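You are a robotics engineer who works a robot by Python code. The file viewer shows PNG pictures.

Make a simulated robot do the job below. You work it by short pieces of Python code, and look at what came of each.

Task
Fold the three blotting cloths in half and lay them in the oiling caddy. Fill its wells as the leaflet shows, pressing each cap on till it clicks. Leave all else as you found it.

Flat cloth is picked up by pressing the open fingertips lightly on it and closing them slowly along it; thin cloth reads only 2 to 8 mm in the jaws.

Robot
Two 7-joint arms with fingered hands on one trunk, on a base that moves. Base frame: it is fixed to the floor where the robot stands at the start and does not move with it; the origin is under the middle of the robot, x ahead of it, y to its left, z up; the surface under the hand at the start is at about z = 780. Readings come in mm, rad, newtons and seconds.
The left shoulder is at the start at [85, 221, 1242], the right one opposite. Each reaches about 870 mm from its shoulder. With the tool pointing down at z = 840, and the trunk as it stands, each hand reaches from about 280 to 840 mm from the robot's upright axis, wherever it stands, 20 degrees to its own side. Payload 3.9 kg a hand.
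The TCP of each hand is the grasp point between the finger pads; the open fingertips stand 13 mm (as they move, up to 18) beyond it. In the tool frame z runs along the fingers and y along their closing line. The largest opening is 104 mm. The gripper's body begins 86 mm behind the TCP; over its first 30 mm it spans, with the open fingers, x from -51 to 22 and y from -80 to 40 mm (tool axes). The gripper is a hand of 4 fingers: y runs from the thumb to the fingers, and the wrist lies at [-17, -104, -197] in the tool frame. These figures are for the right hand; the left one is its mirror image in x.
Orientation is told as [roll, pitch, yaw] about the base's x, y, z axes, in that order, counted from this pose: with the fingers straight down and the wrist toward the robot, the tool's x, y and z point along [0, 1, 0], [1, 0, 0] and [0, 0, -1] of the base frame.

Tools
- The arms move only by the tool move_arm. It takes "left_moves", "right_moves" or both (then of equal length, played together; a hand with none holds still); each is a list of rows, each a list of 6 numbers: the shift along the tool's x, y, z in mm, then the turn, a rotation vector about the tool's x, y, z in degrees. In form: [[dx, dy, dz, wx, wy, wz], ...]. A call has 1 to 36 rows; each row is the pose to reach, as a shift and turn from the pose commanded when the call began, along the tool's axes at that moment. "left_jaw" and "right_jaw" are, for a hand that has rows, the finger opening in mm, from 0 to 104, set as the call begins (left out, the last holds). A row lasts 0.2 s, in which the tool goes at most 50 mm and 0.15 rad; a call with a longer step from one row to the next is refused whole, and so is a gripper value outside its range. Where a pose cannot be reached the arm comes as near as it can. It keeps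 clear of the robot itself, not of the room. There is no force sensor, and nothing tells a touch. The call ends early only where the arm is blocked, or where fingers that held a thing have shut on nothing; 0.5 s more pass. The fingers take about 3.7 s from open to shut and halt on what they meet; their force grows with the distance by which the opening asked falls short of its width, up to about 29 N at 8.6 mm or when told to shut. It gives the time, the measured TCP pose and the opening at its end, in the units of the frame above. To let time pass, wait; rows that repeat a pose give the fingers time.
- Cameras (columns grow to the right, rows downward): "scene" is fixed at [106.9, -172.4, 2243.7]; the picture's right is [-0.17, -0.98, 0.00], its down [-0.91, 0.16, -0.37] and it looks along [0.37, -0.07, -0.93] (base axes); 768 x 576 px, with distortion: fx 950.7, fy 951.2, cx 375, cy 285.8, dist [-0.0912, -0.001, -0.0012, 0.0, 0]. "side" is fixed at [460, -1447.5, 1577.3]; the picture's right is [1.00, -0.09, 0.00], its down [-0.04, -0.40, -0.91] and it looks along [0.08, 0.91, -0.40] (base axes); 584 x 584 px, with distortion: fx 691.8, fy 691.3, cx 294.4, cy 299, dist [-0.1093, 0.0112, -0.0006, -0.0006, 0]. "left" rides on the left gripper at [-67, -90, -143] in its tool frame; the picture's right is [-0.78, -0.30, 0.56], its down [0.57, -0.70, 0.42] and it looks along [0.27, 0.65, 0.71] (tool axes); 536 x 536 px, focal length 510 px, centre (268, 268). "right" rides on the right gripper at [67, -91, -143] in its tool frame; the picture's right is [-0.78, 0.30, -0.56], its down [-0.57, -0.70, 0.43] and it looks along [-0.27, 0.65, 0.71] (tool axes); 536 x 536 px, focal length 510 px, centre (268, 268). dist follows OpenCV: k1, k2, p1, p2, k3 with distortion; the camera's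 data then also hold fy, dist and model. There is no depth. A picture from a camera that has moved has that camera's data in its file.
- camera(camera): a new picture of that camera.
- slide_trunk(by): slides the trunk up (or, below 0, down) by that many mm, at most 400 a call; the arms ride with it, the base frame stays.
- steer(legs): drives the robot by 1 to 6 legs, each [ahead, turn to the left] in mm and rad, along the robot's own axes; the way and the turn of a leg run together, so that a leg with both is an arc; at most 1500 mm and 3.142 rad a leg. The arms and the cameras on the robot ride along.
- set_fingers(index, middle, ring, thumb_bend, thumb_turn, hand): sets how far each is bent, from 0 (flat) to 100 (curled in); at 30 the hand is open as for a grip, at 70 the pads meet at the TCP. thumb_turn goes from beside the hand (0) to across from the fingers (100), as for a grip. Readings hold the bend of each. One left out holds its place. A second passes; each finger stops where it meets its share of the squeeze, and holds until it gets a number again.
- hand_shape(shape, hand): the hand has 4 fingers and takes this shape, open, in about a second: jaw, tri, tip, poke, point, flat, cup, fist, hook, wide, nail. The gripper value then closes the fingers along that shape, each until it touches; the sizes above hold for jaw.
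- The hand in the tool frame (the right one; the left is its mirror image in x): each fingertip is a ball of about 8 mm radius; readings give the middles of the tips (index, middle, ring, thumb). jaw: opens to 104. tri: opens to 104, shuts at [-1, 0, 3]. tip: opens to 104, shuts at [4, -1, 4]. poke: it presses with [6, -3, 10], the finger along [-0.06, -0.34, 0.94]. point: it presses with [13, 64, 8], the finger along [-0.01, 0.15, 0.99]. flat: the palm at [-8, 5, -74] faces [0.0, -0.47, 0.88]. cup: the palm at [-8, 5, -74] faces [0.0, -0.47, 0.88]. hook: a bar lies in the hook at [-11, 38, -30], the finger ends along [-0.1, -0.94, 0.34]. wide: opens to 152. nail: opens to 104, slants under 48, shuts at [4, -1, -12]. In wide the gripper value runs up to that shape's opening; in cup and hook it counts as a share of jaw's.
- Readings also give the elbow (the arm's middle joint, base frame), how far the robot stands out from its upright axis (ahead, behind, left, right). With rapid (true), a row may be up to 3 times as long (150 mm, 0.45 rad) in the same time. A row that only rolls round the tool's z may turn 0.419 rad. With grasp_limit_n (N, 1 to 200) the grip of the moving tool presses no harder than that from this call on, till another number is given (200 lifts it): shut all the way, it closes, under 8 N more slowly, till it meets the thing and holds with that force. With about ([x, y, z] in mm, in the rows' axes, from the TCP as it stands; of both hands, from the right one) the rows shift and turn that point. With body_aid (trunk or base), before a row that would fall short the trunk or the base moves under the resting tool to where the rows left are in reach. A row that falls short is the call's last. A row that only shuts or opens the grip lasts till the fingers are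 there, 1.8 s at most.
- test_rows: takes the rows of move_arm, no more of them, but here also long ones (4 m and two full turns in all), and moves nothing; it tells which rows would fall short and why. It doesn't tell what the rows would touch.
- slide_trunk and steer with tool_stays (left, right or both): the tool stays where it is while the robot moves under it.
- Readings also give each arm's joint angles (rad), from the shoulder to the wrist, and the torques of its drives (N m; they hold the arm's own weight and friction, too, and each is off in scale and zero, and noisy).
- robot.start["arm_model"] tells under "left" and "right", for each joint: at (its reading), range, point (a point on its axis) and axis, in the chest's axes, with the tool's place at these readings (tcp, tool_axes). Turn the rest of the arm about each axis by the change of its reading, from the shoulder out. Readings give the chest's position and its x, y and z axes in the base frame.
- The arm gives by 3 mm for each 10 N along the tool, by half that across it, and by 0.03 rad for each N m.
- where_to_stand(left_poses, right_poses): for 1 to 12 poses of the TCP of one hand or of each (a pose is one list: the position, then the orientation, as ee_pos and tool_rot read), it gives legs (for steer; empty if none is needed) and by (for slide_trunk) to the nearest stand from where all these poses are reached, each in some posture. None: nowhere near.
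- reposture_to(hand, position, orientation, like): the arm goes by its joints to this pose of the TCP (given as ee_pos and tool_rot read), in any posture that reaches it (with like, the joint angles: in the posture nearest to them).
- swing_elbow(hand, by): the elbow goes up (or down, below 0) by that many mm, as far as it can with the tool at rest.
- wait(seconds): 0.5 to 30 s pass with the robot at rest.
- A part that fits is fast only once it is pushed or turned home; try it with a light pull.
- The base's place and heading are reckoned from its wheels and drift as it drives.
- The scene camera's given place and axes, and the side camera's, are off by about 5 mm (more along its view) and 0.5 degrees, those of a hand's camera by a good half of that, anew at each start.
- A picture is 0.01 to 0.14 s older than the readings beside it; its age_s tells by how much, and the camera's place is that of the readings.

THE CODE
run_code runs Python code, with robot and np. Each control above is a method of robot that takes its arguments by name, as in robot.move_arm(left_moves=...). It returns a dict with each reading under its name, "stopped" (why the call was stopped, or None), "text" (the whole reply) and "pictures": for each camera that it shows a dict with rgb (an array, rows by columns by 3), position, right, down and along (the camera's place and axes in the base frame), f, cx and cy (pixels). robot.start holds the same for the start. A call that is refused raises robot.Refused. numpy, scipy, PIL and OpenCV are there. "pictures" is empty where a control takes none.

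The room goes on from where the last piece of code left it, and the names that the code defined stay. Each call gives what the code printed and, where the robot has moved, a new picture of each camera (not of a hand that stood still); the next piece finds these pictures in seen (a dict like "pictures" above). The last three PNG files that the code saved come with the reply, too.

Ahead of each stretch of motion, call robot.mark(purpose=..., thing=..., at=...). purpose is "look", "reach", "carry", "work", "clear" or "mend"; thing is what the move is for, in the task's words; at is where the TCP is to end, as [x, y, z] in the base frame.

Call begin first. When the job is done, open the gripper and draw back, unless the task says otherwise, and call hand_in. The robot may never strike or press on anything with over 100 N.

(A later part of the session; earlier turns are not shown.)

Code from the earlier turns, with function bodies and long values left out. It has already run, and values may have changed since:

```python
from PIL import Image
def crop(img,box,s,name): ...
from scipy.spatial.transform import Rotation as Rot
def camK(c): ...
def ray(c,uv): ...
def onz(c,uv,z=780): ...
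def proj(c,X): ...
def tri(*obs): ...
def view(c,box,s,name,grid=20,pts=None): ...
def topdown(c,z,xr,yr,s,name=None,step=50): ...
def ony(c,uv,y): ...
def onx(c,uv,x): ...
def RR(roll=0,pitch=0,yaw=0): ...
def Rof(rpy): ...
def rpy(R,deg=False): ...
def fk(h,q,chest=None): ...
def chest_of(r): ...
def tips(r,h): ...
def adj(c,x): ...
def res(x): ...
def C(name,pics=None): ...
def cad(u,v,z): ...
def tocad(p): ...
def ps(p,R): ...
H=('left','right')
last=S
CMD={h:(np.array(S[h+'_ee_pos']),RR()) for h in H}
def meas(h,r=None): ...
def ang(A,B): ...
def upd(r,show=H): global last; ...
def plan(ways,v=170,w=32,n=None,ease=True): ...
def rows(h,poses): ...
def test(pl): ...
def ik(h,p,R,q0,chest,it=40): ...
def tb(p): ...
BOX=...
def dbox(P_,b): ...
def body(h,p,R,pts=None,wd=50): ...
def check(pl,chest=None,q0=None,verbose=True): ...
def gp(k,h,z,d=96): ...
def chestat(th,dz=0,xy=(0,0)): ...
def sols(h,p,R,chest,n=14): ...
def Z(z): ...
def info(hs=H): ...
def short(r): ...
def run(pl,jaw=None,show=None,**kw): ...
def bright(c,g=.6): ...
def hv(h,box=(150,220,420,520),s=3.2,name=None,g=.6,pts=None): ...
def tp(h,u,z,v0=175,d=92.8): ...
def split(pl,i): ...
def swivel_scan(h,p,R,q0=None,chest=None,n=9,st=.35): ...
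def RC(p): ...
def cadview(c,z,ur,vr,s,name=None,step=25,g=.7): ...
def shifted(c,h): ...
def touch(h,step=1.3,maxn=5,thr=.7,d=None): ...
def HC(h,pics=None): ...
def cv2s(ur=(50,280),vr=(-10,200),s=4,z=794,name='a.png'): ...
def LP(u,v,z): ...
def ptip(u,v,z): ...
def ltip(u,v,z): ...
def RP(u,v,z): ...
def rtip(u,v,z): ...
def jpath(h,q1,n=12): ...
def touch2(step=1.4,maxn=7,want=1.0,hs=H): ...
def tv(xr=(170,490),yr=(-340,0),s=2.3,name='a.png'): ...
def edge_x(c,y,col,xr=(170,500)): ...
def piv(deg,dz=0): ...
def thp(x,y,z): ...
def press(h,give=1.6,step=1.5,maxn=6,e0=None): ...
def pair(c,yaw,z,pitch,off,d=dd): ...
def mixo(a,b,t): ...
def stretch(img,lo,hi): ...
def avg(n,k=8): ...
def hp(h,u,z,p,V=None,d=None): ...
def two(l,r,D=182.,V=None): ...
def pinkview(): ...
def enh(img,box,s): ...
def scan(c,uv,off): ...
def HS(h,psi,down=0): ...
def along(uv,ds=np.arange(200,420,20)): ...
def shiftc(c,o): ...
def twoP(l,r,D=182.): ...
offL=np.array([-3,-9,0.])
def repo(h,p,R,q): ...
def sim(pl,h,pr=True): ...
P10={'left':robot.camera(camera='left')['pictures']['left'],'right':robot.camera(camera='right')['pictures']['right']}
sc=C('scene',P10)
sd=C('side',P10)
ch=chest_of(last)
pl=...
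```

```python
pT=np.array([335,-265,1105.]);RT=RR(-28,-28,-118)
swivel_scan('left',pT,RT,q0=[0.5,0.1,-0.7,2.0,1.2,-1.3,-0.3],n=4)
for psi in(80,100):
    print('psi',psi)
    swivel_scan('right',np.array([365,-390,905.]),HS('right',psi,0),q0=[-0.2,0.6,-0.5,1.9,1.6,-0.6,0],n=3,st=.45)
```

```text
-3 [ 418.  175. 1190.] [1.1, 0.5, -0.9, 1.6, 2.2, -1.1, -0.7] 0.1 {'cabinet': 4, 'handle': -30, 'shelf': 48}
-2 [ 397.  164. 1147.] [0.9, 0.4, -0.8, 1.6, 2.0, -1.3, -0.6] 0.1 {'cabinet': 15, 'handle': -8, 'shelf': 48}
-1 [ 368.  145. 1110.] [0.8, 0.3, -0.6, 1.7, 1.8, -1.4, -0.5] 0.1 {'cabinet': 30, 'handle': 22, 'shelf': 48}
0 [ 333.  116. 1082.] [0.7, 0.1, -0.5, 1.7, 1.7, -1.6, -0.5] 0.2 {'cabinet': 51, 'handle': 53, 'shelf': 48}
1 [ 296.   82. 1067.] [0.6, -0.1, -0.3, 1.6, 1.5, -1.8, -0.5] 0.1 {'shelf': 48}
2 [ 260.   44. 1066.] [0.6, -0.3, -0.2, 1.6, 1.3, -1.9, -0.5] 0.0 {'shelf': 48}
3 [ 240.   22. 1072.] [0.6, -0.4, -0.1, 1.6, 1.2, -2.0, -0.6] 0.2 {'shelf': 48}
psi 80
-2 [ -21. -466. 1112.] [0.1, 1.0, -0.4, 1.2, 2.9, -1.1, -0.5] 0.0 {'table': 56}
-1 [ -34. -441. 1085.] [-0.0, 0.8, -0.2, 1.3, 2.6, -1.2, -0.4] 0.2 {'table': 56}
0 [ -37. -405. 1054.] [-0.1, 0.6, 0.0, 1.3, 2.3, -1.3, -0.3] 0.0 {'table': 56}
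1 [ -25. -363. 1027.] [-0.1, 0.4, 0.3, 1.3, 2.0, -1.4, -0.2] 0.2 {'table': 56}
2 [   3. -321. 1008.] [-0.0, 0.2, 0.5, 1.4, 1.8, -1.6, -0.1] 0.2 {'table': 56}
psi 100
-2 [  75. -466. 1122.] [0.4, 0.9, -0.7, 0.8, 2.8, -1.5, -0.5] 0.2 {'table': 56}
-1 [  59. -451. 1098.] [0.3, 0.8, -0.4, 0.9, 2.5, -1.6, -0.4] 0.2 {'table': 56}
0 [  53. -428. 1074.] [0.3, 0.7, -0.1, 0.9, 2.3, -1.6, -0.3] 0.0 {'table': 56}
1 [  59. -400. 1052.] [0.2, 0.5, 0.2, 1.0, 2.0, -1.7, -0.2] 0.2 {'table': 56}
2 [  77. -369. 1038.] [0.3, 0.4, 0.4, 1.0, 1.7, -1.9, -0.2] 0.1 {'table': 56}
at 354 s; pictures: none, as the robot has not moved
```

```python
pT=np.array([335,-265,1092.]);RT=HS('left',-142,18)
print(rpy(RT,True))
pl=plan({'left':[(pT,RT)]},v=100,w=24)
check(pl);q=sim(pl,'left')
pR=np.array([370,-450,905.]);RRt=HS('right',85,5)
qR,e,pts=ik('right',pR,RRt,[0,0.6,0.1,1.2,2.2,-1.4,-0.3],ch,80);print(qR.round(2),e,pts[3]);jpath('right',qR,6)
pr=plan({'right':[(pR,RRt)]},n=len(pl['left']));sim(pr,'right')
```

```text
[-72.   0. -52.]
left N 14 ikerr 0.1 q [0.24, 0.25, -0.61, 2.11, 1.16, -1.02, 0.73] elb [ 239.9  211.9 1015.3] {'cabinet': (64, 11), 'handle': (56, 8)}
arm-arm (181, 13)
[ 422. -197. 1095.] [-39. -25. -21.] [-0.02, 0.22, -0.79, 2.34, -0.15, -0.94, 0.91] [158. 228. 998.] 0.0
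[ 417. -201. 1095.] [-40. -23. -22.] [-0.0, 0.23, -0.78, 2.34, -0.07, -0.95, 0.91] [164. 230. 999.] 0.0
[ 410. -207. 1094.] [-43. -20. -24.] [0.02, 0.24, -0.76, 2.35, 0.05, -0.97, 0.9] [ 172.  231. 1000.] 0.1
[ 402. -212. 1094.] [-45. -18. -27.] [0.04, 0.25, -0.74, 2.35, 0.16, -0.98, 0.9] [ 181.  233. 1002.] 0.1
[ 395. -218. 1094.] [-48. -15. -29.] [0.07, 0.26, -0.72, 2.34, 0.28, -0.99, 0.89] [ 189.  233. 1003.] 0.1
[ 387. -224. 1094.] [-51. -13. -32.] [0.09, 0.27, -0.7, 2.33, 0.39, -0.99, 0.88] [ 197.  233. 1005.] 0.1
[ 380. -230. 1094.] [-54. -11. -34.] [0.11, 0.28, -0.68, 2.32, 0.51, -1.0, 0.87] [ 205.  233. 1007.] 0.1
[ 372. -236. 1093.] [-56.  -9. -37.] [0.14, 0.28, -0.66, 2.29, 0.62, -1.0, 0.86] [ 212.  232. 1008.] 0.1
[ 365. -242. 1093.] [-59.  -6. -40.] [0.16, 0.28, -0.65, 2.27, 0.73, -1.0, 0.84] [ 218.  230. 1010.] 0.1
[ 358. -248. 1093.] [-62.  -5. -43.] [0.18, 0.27, -0.64, 2.24, 0.84, -1.0, 0.82] [ 224.  226. 1011.] 0.1
[ 350. -253. 1092.] [-66.  -3. -46.] [0.2, 0.27, -0.62, 2.2, 0.95, -1.01, 0.79] [ 230.  222. 1013.] 0.1
[ 342. -259. 1092.] [-69.  -1. -49.] [0.22, 0.25, -0.61, 2.16, 1.06, -1.01, 0.76] [ 234.  217. 1014.] 0.1
[ 338. -263. 1092.] [-71.  -0. -51.] [0.23, 0.24, -0.61, 2.13, 1.12, -1.02, 0.74] [ 237.  213. 1014.] 0.0
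[ 335. -265. 1092.] [-72.   0. -52.] [0.24, 0.24, -0.6, 2.11, 1.16, -1.03, 0.73] [ 238.  210. 1014.] 0.0
[ 0.1  0.7  0.1  1.   2.2 -1.5 -0.3] 0.19020012071264697 [  18.5 -426.3 1067.6]
[ 425. -415.  986.] [ 30. -10.   5.] [ -42. -506. 1193.] {}
[ 425. -449.  971.] [38. -7.  0.] [ -32. -496. 1164.] {}
[ 417. -469.  955.] [47. -3. -3.] [ -22. -482. 1136.] {}
[ 404. -475.  937.] [59. -1. -5.] [  -9. -466. 1111.] {}
[ 388. -468.  920.] [71.  0. -5.] [   4. -448. 1088.] {}
[ 370. -450.  905.] [85.  0. -5.] [  18. -426. 1068.] {}
[ 423. -416.  983.] [ 32. -10.   5.] [0.04, 1.25, -0.23, 1.91, 1.85, -0.71, -0.14] [ -41. -505. 1189.] 0.0
[ 420. -418.  978.] [ 35. -10.   4.] [0.03, 1.22, -0.21, 1.87, 1.91, -0.75, -0.18] [ -41. -502. 1181.] 0.0
[ 416. -421.  972.] [39. -9.  3.] [0.03, 1.17, -0.18, 1.81, 1.99, -0.81, -0.23] [ -41. -497. 1169.] 0.1
[ 411. -424.  965.] [44. -8.  2.] [0.02, 1.13, -0.17, 1.74, 2.05, -0.86, -0.27] [ -39. -492. 1158.] 0.1
[ 407. -427.  958.] [49. -8.  1.] [0.03, 1.09, -0.15, 1.67, 2.11, -0.92, -0.3] [ -37. -487. 1148.] 0.1
[ 402. -430.  952.] [53. -7. -0.] [0.03, 1.05, -0.14, 1.6, 2.17, -0.98, -0.32] [ -34. -482. 1138.] 0.1
[ 398. -432.  945.] [58. -6. -1.] [0.04, 1.01, -0.13, 1.52, 2.21, -1.04, -0.34] [ -30. -477. 1129.] 0.1
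[ 393. -435.  938.] [62. -5. -2.] [0.05, 0.97, -0.12, 1.45, 2.25, -1.1, -0.36] [ -25. -472. 1121.] 0.1
[ 388. -438.  932.] [67. -4. -3.] [0.07, 0.93, -0.12, 1.36, 2.29, -1.16, -0.36] [ -19. -467. 1113.] 0.1
[ 384. -441.  925.] [71. -3. -3.] [0.09, 0.9, -0.12, 1.28, 2.33, -1.23, -0.37] [ -12. -462. 1106.] 0.1
[ 379. -444.  918.] [76. -2. -4.] [0.11, 0.86, -0.11, 1.19, 2.36, -1.29, -0.37] [  -4. -458. 1100.] 0.1
[ 375. -447.  912.] [81. -1. -5.] [0.14, 0.83, -0.11, 1.09, 2.38, -1.36, -0.37] [   6. -453. 1094.] 0.1
[ 372. -449.  907.] [84. -0. -5.] [0.16, 0.8, -0.11, 1.02, 2.4, -1.4, -0.36] [  13. -450. 1090.] 0.1
[ 370. -450.  905.] [85.  0. -5.] [0.17, 0.79, -0.11, 0.98, 2.4, -1.42, -0.36] [  17. -448. 1089.] 0.0
at 354 s; pictures: none, as the robot has not moved
```

```python
BOX['cabinet']=((516,-8,1163),(848,445,1497));BOX['handle']=((472,24,1196),(518,50,1342));BOX['shelf']=((598,-448,1163),(848,-8,1500))
BOX['caddy']=((455,-580,780),(760,-110,817))
pl2={'left':pl['left'],'right':pr['right']}
check(pl2)
robot.mark(purpose='reach',thing='pink blotting cloth corner',at=[float(x) for x in pR])
run(pl2,jaw={'right':46})
print(last['left_joint angles'],last['right_joint angles'])
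robot.wait(seconds=3)
def snap(hs=H,k=3):
    P={h:robot.camera(camera=h)['pictures'][h] for h in hs}
    P['scene']=avg('scene',k);P['side']=avg('side',k);return P
P11=snap()
view(bright(P11['side'],.7),(110,220,290,440),4.5,'a.png',20)
view(bright(P11['scene'],.7),(300,400,500,576),5,'b.png',20)
Image.fromarray(bright(P11['right'],.8)).resize((804,804)).save('c.png')
```

```text
left N 14 ikerr 0.1 q [0.24, 0.25, -0.61, 2.11, 1.16, -1.02, 0.73] elb [ 239.9  211.9 1015.3] {'cabinet': (48, 12), 'handle': (36, 9)}
right N 14 ikerr 0.2 q [0.17, 0.8, -0.11, 0.98, 2.41, -1.42, -0.37] elb [  16.7 -448.8 1089.5] {'caddy': (58, 13)}
arm-arm (252, 0)
t=357.1 left [ 334.4 -264.9 1091.8] [-71.8  -0.1 -51.9] w 0.0 err [-0.6  0.1 -0.2] 0.25 elb [238.0, 210.9, 1015.0]
t=357.1 right [ 369.8 -450.8  904.4] [85.1 -0.2 -4.9] w 46.2 err [-0.2 -0.8 -0.6] 0.23 elb [17.9, -448.0, 1089.0]
[0.239, 0.241, -0.607, 2.117, 1.154, -1.023, 0.73] [0.175, 0.789, -0.105, 0.97, 2.402, -1.433, -0.368]
at 360 s; pictures: scene, right, left, side, a.png, b.png, c.png
```

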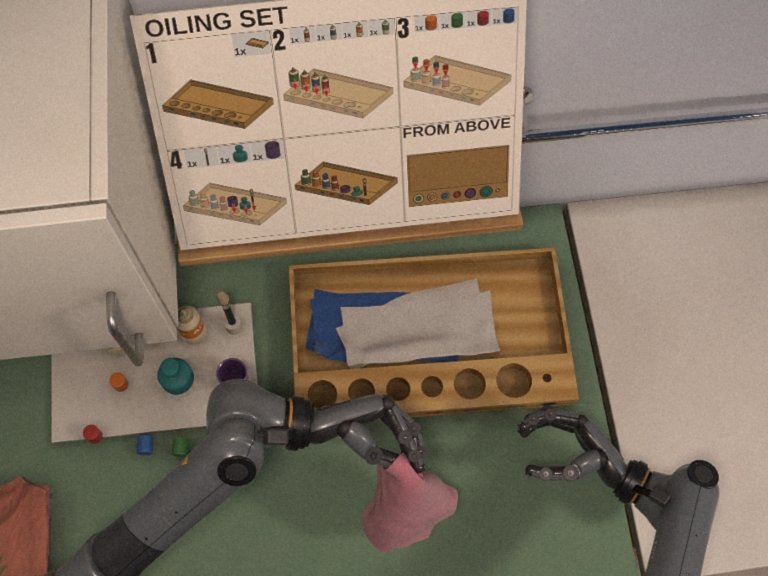

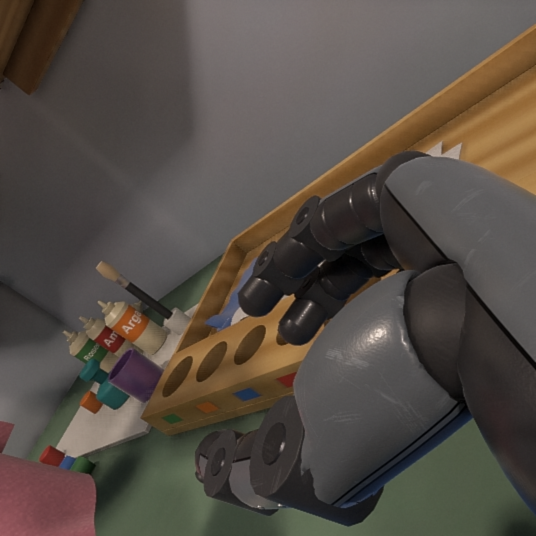

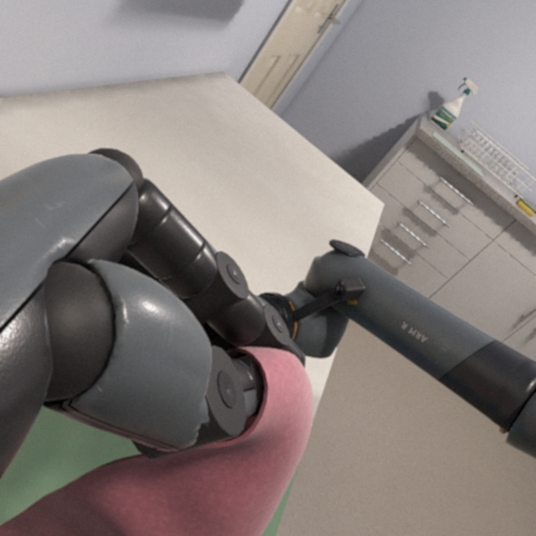

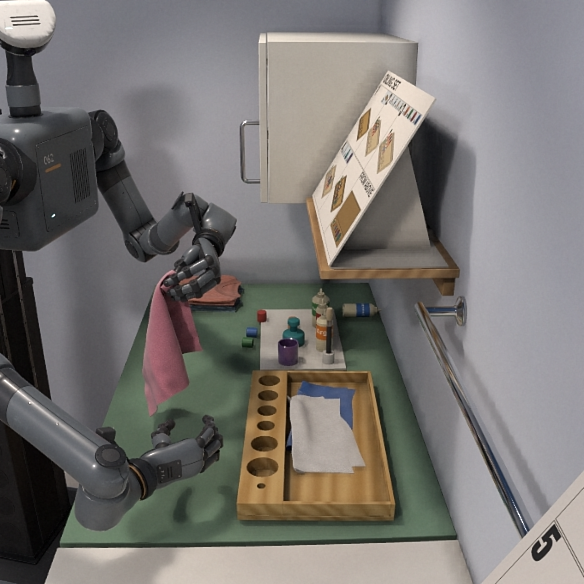

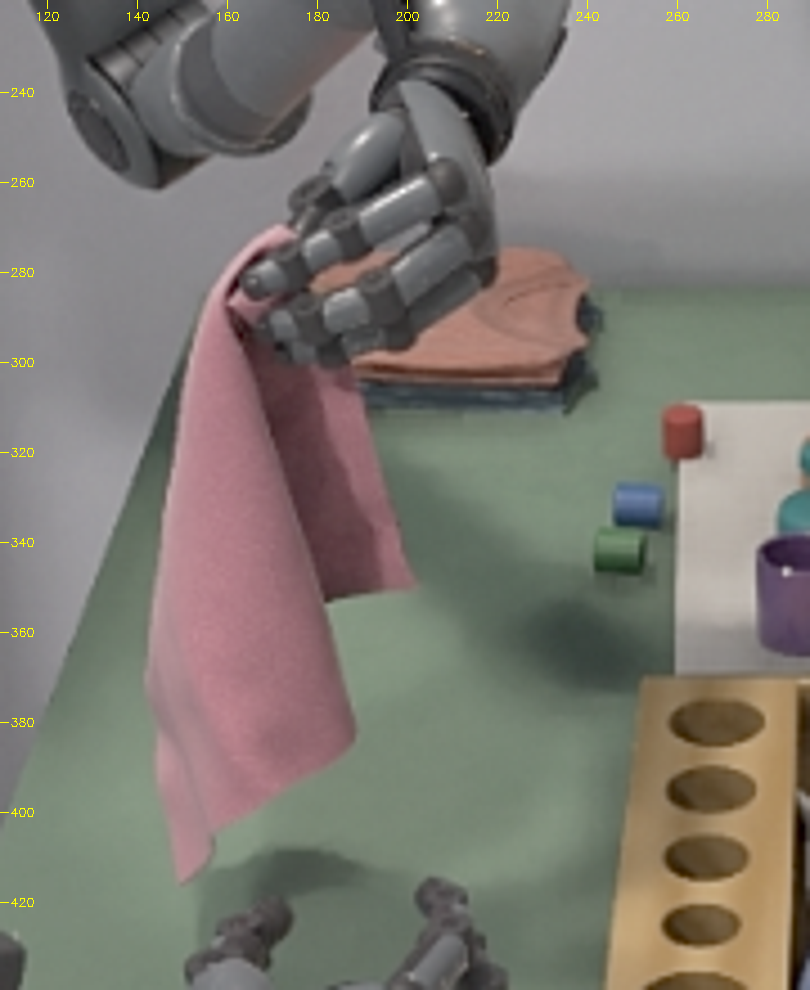

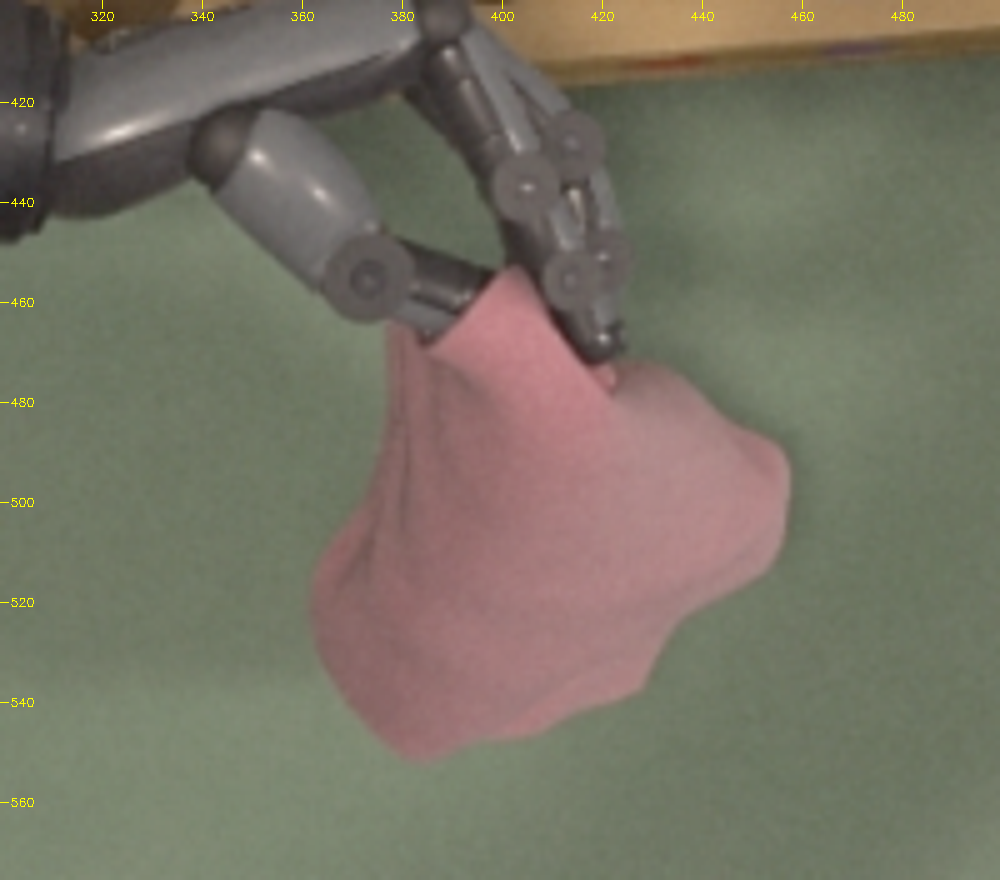

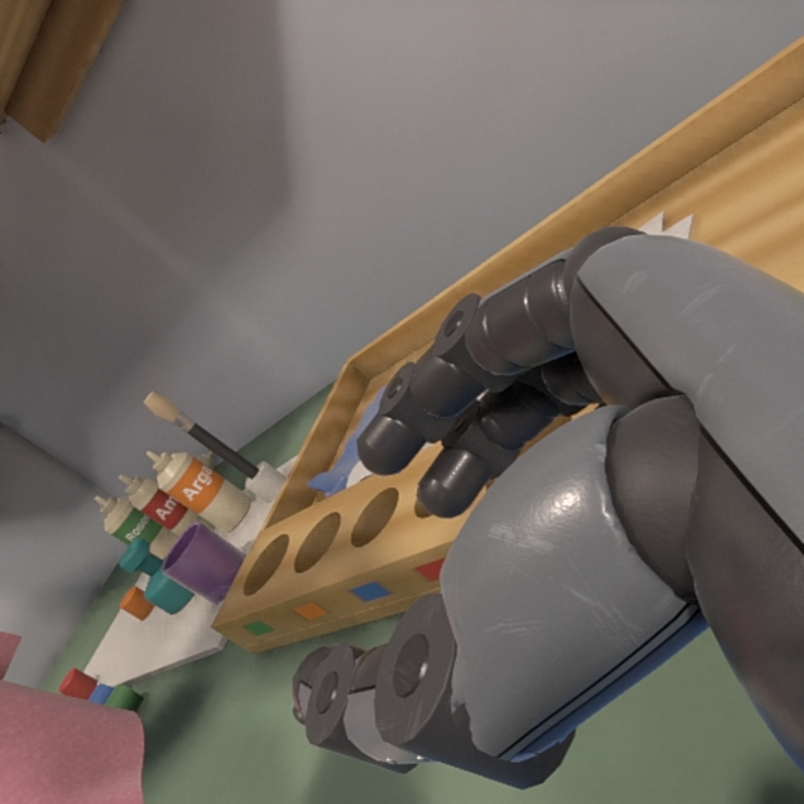

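```python
sc=C('scene',P11);sd=C('side',P11)
offR=np.array([-1.5,-8,0.]);rc=shiftc(HC('right',P11),offR)
XB,e=tri((sd,(202,350)),(rc,(14,425)));print(XB,e,proj(sc,XB))
print('C',tri((sd,(149.5,416)),(sc,(428,537))))
print('D lobe',tri((sd,(188.5,384)),(rc,(93,476))),tri((sd,(188.5,384)),(sc,(440,478))))
view(bright(rc,.6),(0,390,160,536),6,'a.png',10)
view(bright(sd,.6),(135,280,225,425),7,'b.png',10,proj(sd,tips(last,'right')-offR))
view(bright(sc,.6),(340,380,580,560),4,'c.png',10,np.vstack([proj(sc,tips(last,'right')-offR),proj(sc,XB)]))
for uv in[(0,421),(14,425),(2,452)]:
    print(uv,[ony(rc,uv,y).round().tolist() for y in(XB[1]-10,XB[1],XB[1]+10)])
for uv in[(182,354),(192,352),(202,350),(196,328),(189,302)]:
    print(uv,[ony(sd,uv,y).round().tolist() for y in(XB[1]-10,XB[1],XB[1]+10)])
```

```text
[ 389.6 -230.5  932.7] [1.5, 1.5] [[381.3 455.5]]
C (array([ 282.7, -282.5,  815.7]), [0.2, 0.2])
D lobe (array([ 364.3, -293.6,  893. ]), [0.8, 0.8]) (array([ 358.3, -307.3,  898.3]), [7.6, 7.6])
(0, 421) [[383.0, -241.0, 943.0], [386.0, -231.0, 942.0], [390.0, -221.0, 941.0]]
(14, 425) [[385.0, -241.0, 935.0], [388.0, -231.0, 934.0], [392.0, -221.0, 932.0]]
(2, 452) [[369.0, -241.0, 932.0], [372.0, -231.0, 931.0], [375.0, -221.0, 929.0]]
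(182, 354) [[352.0, -241.0, 929.0], [351.0, -231.0, 924.0], [350.0, -221.0, 919.0]]
(192, 352) [[371.0, -241.0, 933.0], [371.0, -231.0, 928.0], [370.0, -221.0, 922.0]]
(202, 350) [[391.0, -241.0, 937.0], [390.0, -231.0, 931.0], [390.0, -221.0, 926.0]]
(196, 328) [[382.0, -241.0, 985.0], [381.0, -231.0, 980.0], [381.0, -221.0, 975.0]]
(189, 302) [[372.0, -241.0, 1040.0], [371.0, -231.0, 1036.0], [370.0, -221.0, 1032.0]]
at 360 s; pictures: a.png, b.png, c.png
```

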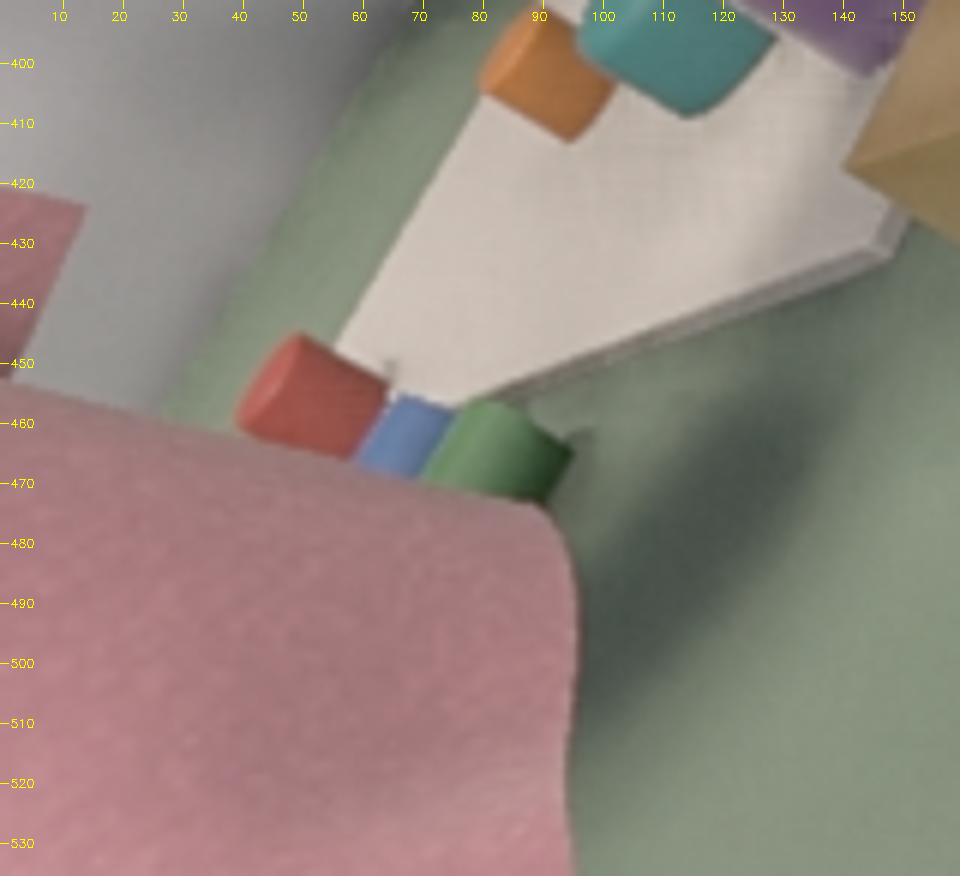

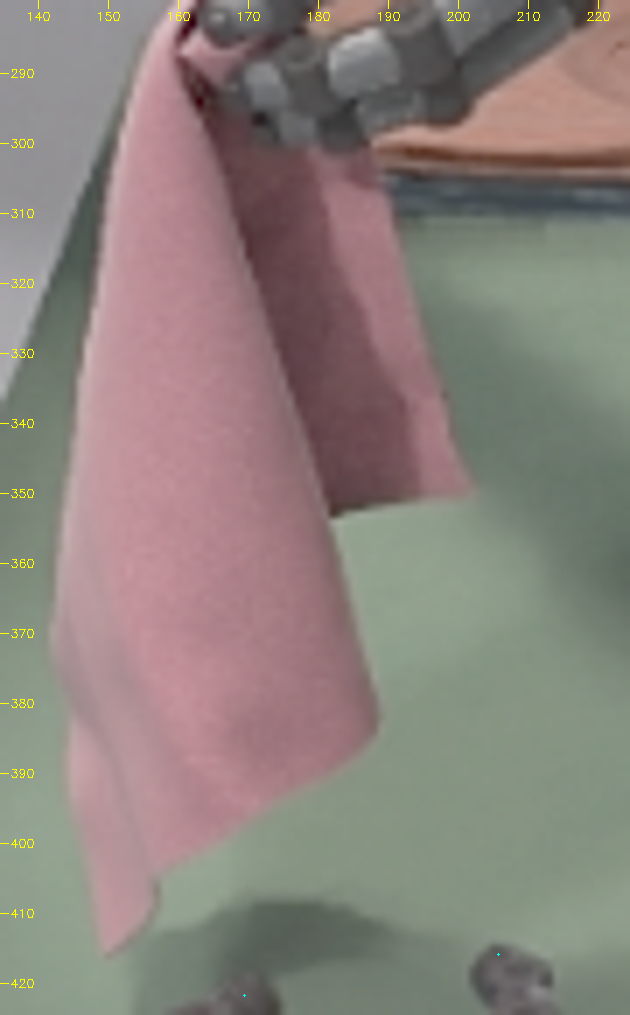

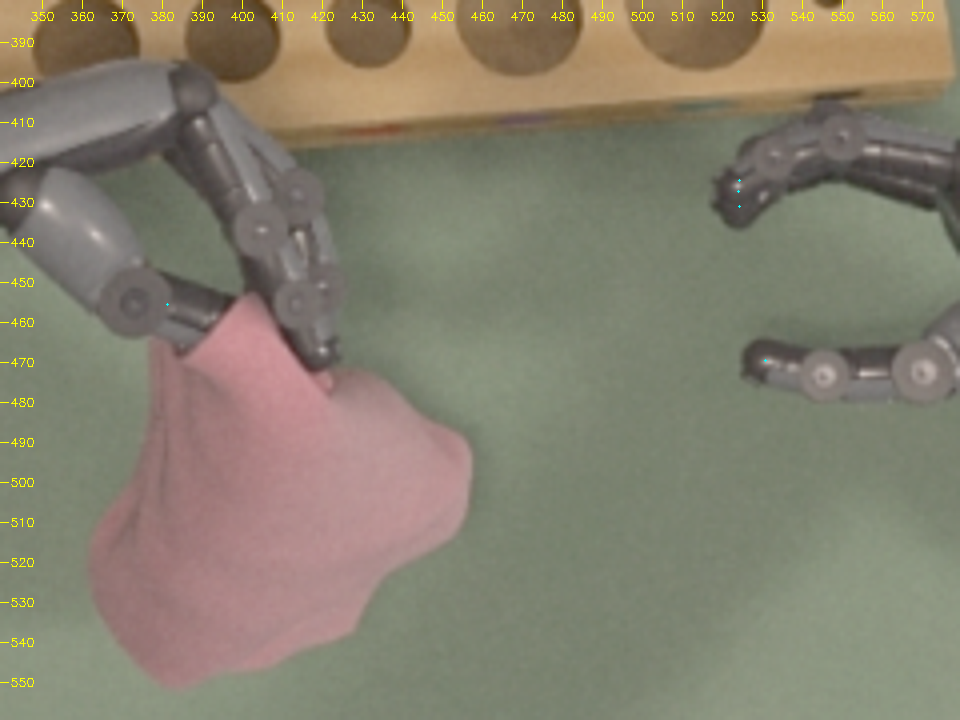

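```python
pT=np.array([305,-270,1092.]);RT=HS('left',-168,18)
pl=plan({'left':[(pT,RT)]},v=100,w=20)
dpsi=np.radians(-26);Rz=Rot.from_rotvec([0,0,dpsi]).as_matrix()
pL0=CMD['left'][0]-offL
XBn=pT-offL+Rz@(XB-pL0);print('B predicted',XBn)
for psi,dn in[(120,5),(130,5),(140,5)]:
    Rg=HS('right',psi,dn);pg=XBn+offR+Rz@[-16,0,14]
    pr=plan({'right':[(pg-Rg[:,2]*75,Rg)]},n=None)
    q=check({'right':pr['right']+[(pg,Rg)]})
check(pl)
```

```text
B predicted [ 365.5 -260.7  932.7]
right N 9 ikerr 0.1 q [0.22, 0.75, -0.36, 1.42, 2.3, -1.51, -0.2] elb [  35.5 -436.6 1078.9] {'caddy': (58, 0)}
arm-arm (116, 8)
right N 11 ikerr 0.1 q [0.34, 0.68, -0.4, 1.29, 2.24, -1.69, -0.21] elb [  74.4 -427.  1078.3] {'caddy': (58, 0)}
arm-arm (110, 10)
right N 12 ikerr 5.5 q [0.53, 0.68, -0.6, 1.13, 2.33, -1.8, -0.3] elb [ 119.9 -430.3 1100.8] {'caddy': (57, 0)}
arm-arm (104, 11)
left N 9 ikerr 0.1 q [0.49, 0.18, -0.58, 1.82, 1.6, -1.3, 0.43] elb [ 297.7  165.3 1044.6] {'cabinet': (37, 3), 'handle': (48, 0)}
arm-arm (268, 8)
at 360 s; pictures: none, as the robot has not moved
```

```python
pT=np.array([292,-280,1092.]);RT=HS('left',-168,18)
XBn=pT-offL+Rz@(XB-pL0)
Rg=HS('right',128,5);pg=XBn+offR+Rz@[-16,0,14]
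pl=plan({'left':[(pT,RT)],'right':[(pg-Rg[:,2]*80,Rg)]},v=100,w=20)
check(pl)
robot.mark(purpose='reach',thing='pink blotting cloth corner',at=[float(x) for x in pg])
run(pl,jaw={'right':46})
print(last['left_joint angles'],last['right_joint angles'])
robot.wait(seconds=3)
P12=snap(['right'])
view(bright(P12['side'],.6),(110,260,230,440),5.5,'a.png',10)
view(bright(P12['scene'],.7),(340,420,540,576),5,'b.png',20)
Image.fromarray(bright(P12['right'],.8)).resize((1072,1072)).save('c.png')
```

```text
left N 13 ikerr 0.2 q [0.49, 0.16, -0.61, 1.83, 1.57, -1.28, 0.45] elb [ 293.6  159.8 1042.7] {'cabinet': (43, 3), 'handle': (48, 0)}
right N 13 ikerr 0.2 q [0.57, 0.65, -0.38, 0.87, 2.23, -1.87, -0.3] elb [ 134.5 -428.4 1107.7] {'caddy': (58, 0)}
arm-arm (133, 12)
t=363.4 left [ 291.5 -280.  1092. ] [-72.2  -0.1 -77.7] w 0.0 err [-0.5  0.   0. ] 0.38 elb [305.2, 168.9, 1048.0]
t=363.4 right [ 384.6 -335.3  953.1] [84.8 -0.1 37.7] w 46.2 err [-1.1 -0.8 -0.6] 0.38 elb [130.8, -426.9, 1104.0]
[0.518, 0.208, -0.639, 1.834, 1.613, -1.225, 0.449] [0.552, 0.642, -0.347, 0.887, 2.21, -1.878, -0.293]
at 367 s; pictures: scene, right, left, side, a.png, b.png, c.png
```

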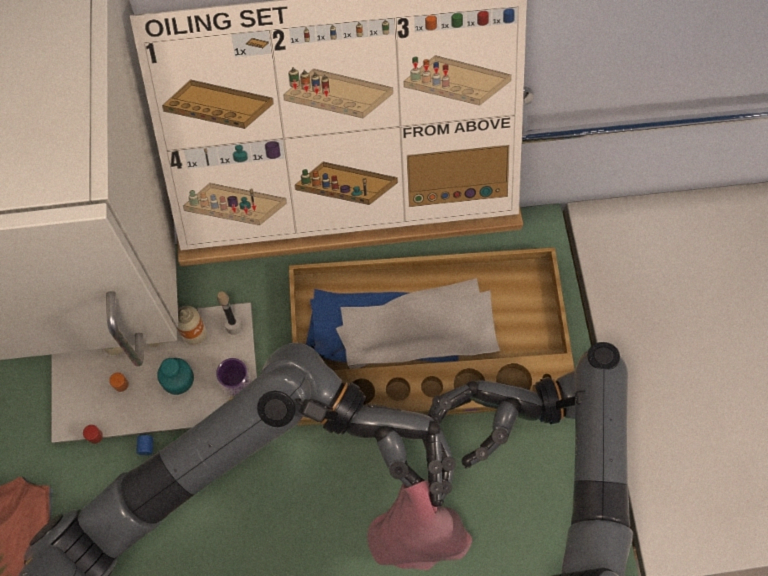

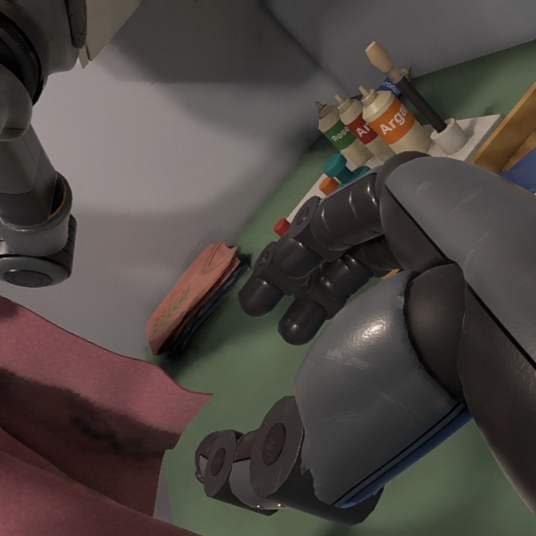

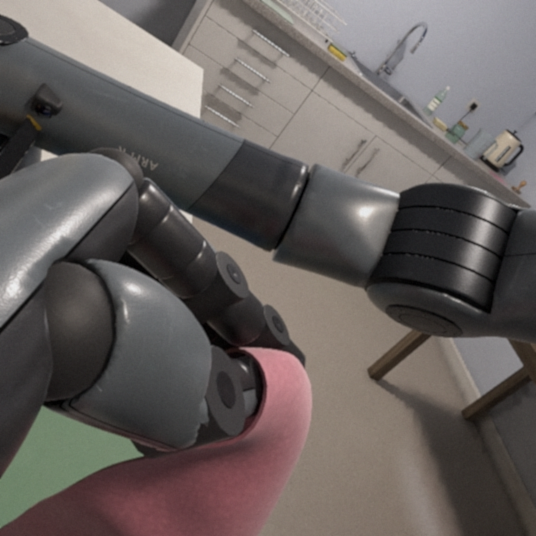

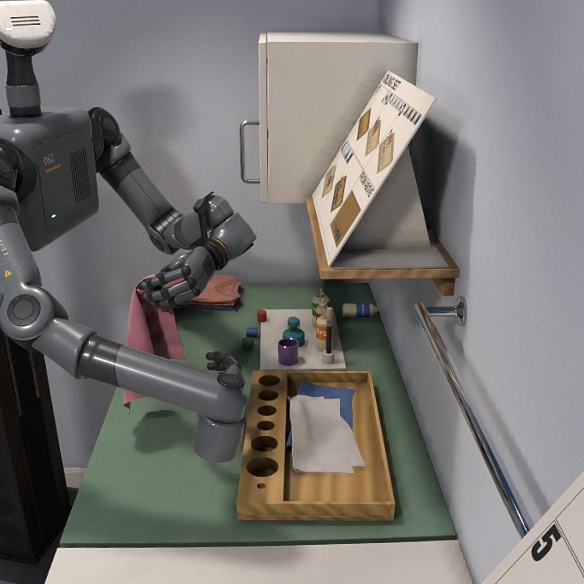

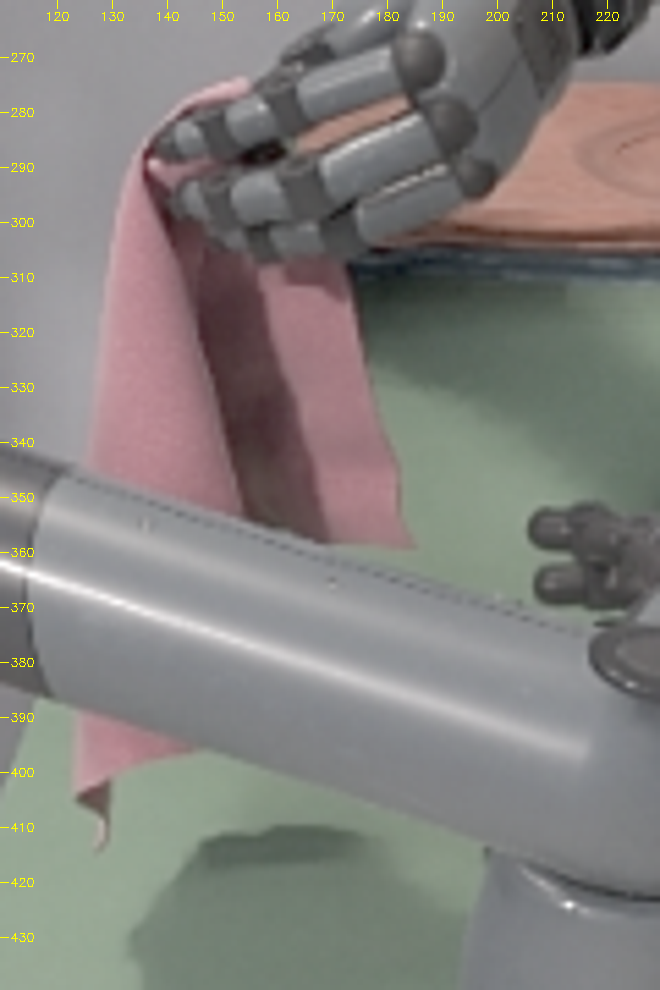

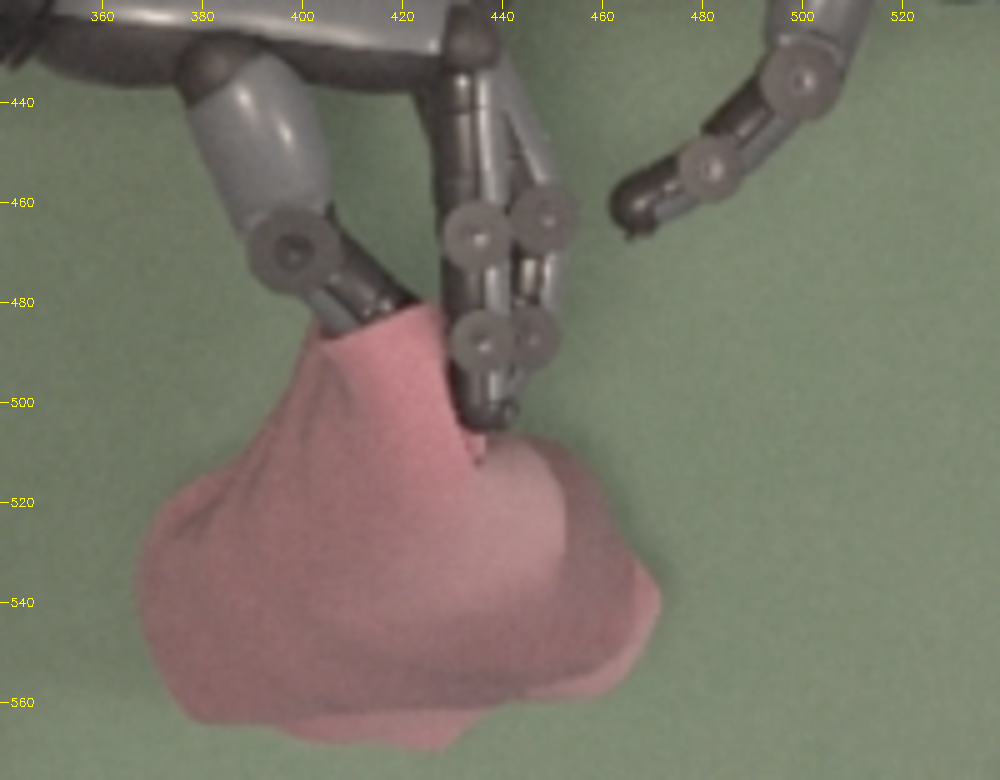

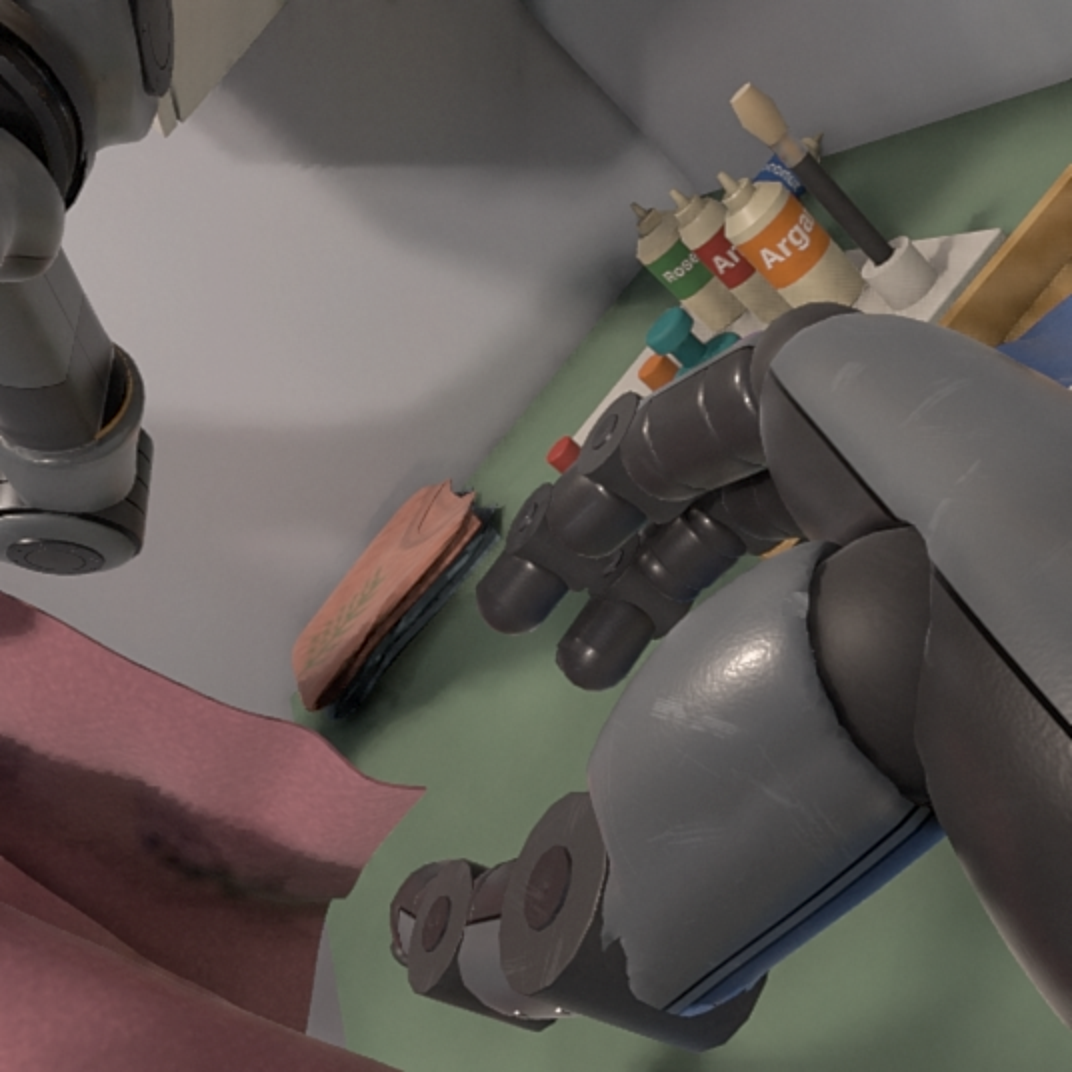

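```python
sc=C('scene',P12);sd=C('side',P12);rc=shiftc(HC('right',P12),offR)
XB,e=tri((sd,(185,359)),(rc,(213,394)));print('tip',XB,e)
print('edge kink',tri((sd,(182,344)),(rc,(155,363))))
def epi(ca,uva,cb,curve):
    best=None
    curve=np.array(curve,float)
    for i in range(len(curve)-1):
        for s in np.linspace(0,1,30):
            X,e=tri((ca,uva),(cb,curve[i]+(curve[i+1]-curve[i])*s))
            if best is None or e[0]<best[1]: best=(X,e[0])
    return best
for uv in[(180,385),(155,363),(100,345),(20,303)]:
    print(uv,epi(rc,uv,sd,[(185,359),(182.3,352),(182,344),(176.5,328),(173,308),(170,295)]))
for uv in[(190,420),(173,449)]:
    print(uv,epi(rc,uv,sd,[(185,359),(169,358.3),(150,357)]))
print('wrist housing bottom',ony(sd,(215,457),-575), CMD['right'][0]+CMD['right'][1]@[-17,-104,-197])
print(proj(sd,tips(last,'right')-offR))
```

```text
tip [ 361.2 -283.2  941.9] [0.9, 0.9]
edge kink (array([ 356.4, -273.6,  968.8]), [0.5, 0.5])
(180, 385) (array([ 355.8, -276.6,  954.8]), 0.0)
(155, 363) (array([ 352.3, -249.1,  961.9]), 0.0)
(100, 345) (array([ 349.8, -271.6,  992.2]), 0.0)
(20, 303) (array([ 344.4, -265.6, 1027.5]), 0.1)
(190, 420) (array([ 350.2, -295. ,  948.7]), 0.0)
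(173, 449) (array([ 326.8, -262.2,  932.6]), 0.1)
wrist housing bottom [ 420.5 -575.   927.2] [ 425.5 -554.3  953.9]
[[209.1 353.2]
 [210.9 363.7]
 [212.5 374.6]
 [182.  370. ]]
at 367 s; pictures: none, as the robot has not moved
```

```python
Rg=HS('right',131,5);g=np.array([343.5,-281,956.])
pl=plan({'right':[(g,Rg)]},v=80)
check(pl)
robot.mark(purpose='reach',thing='pink blotting cloth corner',at=[float(x) for x in g])
run(pl,jaw=40)
P13={'right':robot.camera(camera='right')['pictures']['right'],'side':robot.camera(camera='side')['pictures']['side']}
view(bright(P13['right'],.7),(0,180,400,536),2.5,'a.png',20,proj(HC('right',P13),[CMD['right'][0]+Rg@[0,0,3.5]]))
view(bright(P13['side'],.6),(130,300,230,400),8,'b.png',10)
```

```text
right N 7 ikerr 0.2 q [0.34, 0.69, -0.35, 1.28, 2.24, -1.75, -0.19] elb [  72.  -430.9 1080.5] {}
arm-arm (91, 6)
t=368.2 right [ 342.8 -281.   955.4] [84.8 -0.2 41.2] w 38.1 err [-0.7  0.  -0.6] 0.33 elb [72.9, -435.0, 1086.0]
at 368 s; pictures: scene, right, side, a.png, b.png
```

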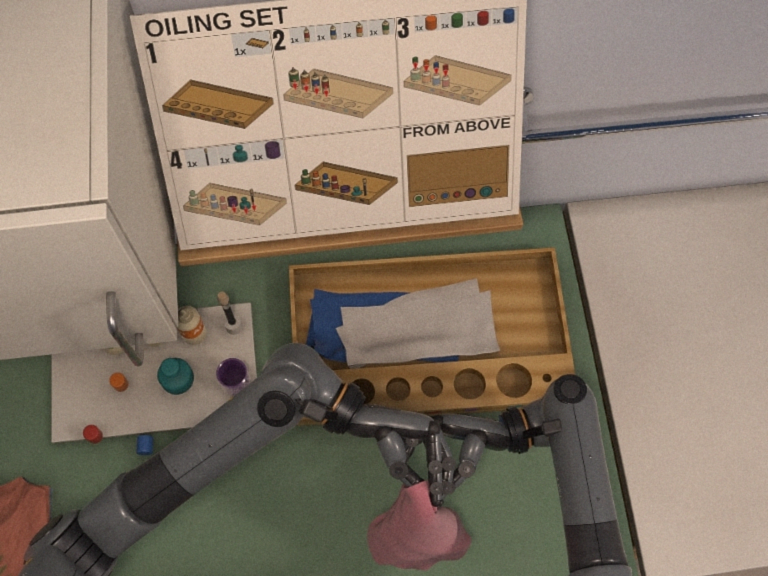

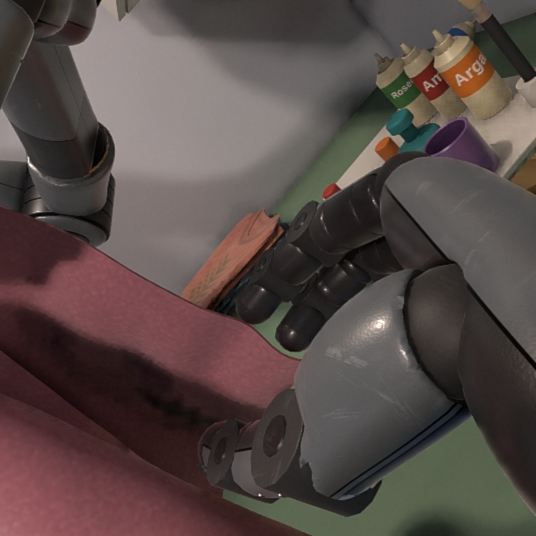

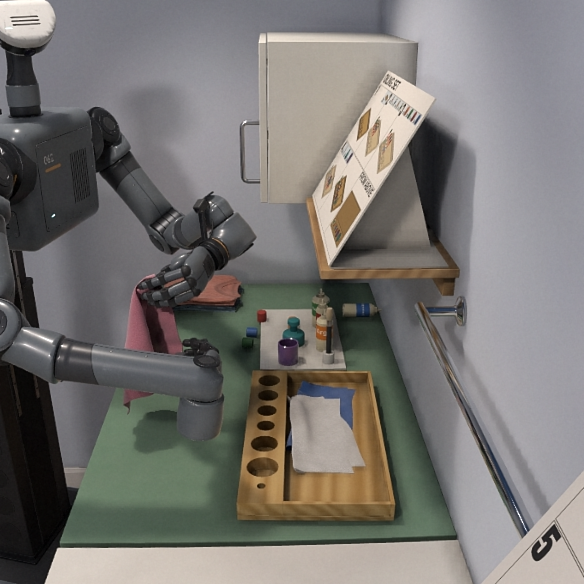

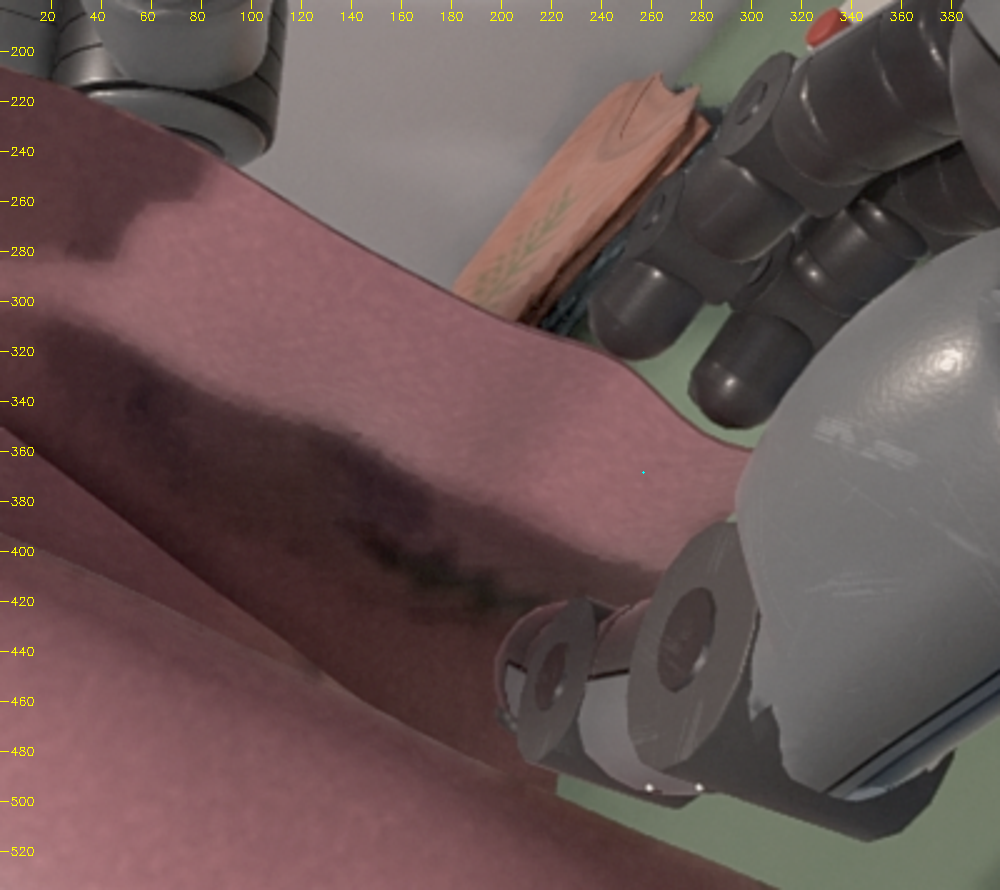

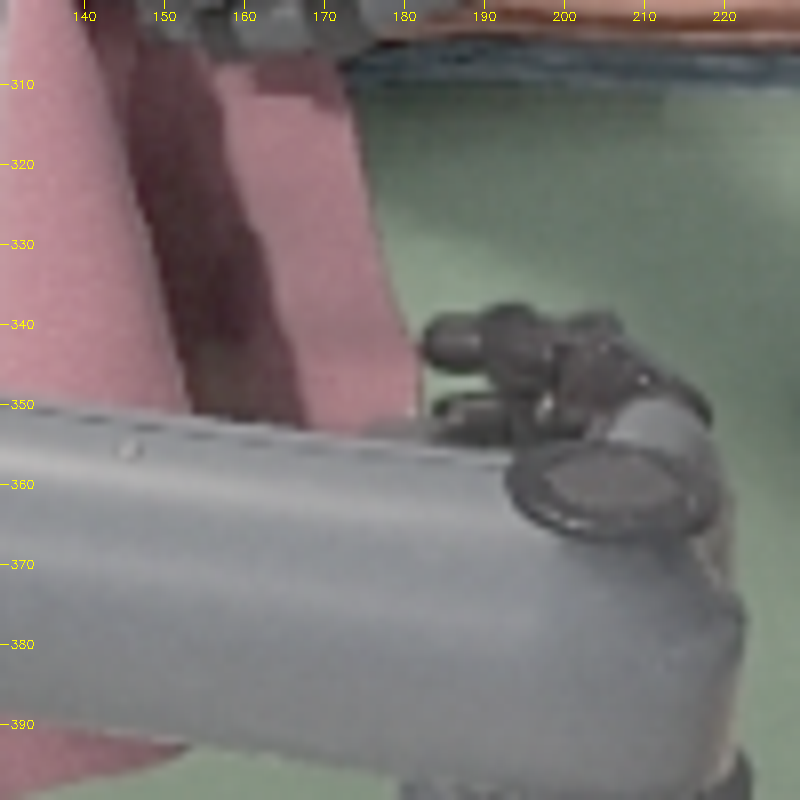

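```python
p0=CMD['right'][0]
pl={'right':[(p0+Rg[:,2]*4*min(1,(i+1)/3),Rg) for i in range(8)]}
run(pl,jaw=0)
P13={'right':robot.camera(camera='right')['pictures']['right'],'side':robot.camera(camera='side')['pictures']['side']}
info(['right'])
view(bright(P13['right'],.7),(0,180,400,536),2.5,'a.png',20,proj(HC('right',P13),[CMD['right'][0]+Rg@[0,0,3.5]]))
print(np.linalg.norm(CMD['left'][0]-CMD['right'][0]))
```

```text
t=370.3 right [ 340.6 -278.3  954.9] [84.8 -0.2 41.1] w 0.0 err [-0.3 -0.3 -0.8] 0.28 elb [69.9, -435.0, 1085.2]
right [[6.3, 4.1, 5.4], [-11.5, 3.9, 4.9], [-29.0, 0.9, 1.0], [0.3, -9.7, 4.2]] [70.0, 70.0, 72.0, 70.0, 100.0] tq [18.4, 6.37, 6.69, 5.78, 1.02, -0.14, 0.1]
144.86128877587723
at 371 s; pictures: scene, right, side, a.png
```

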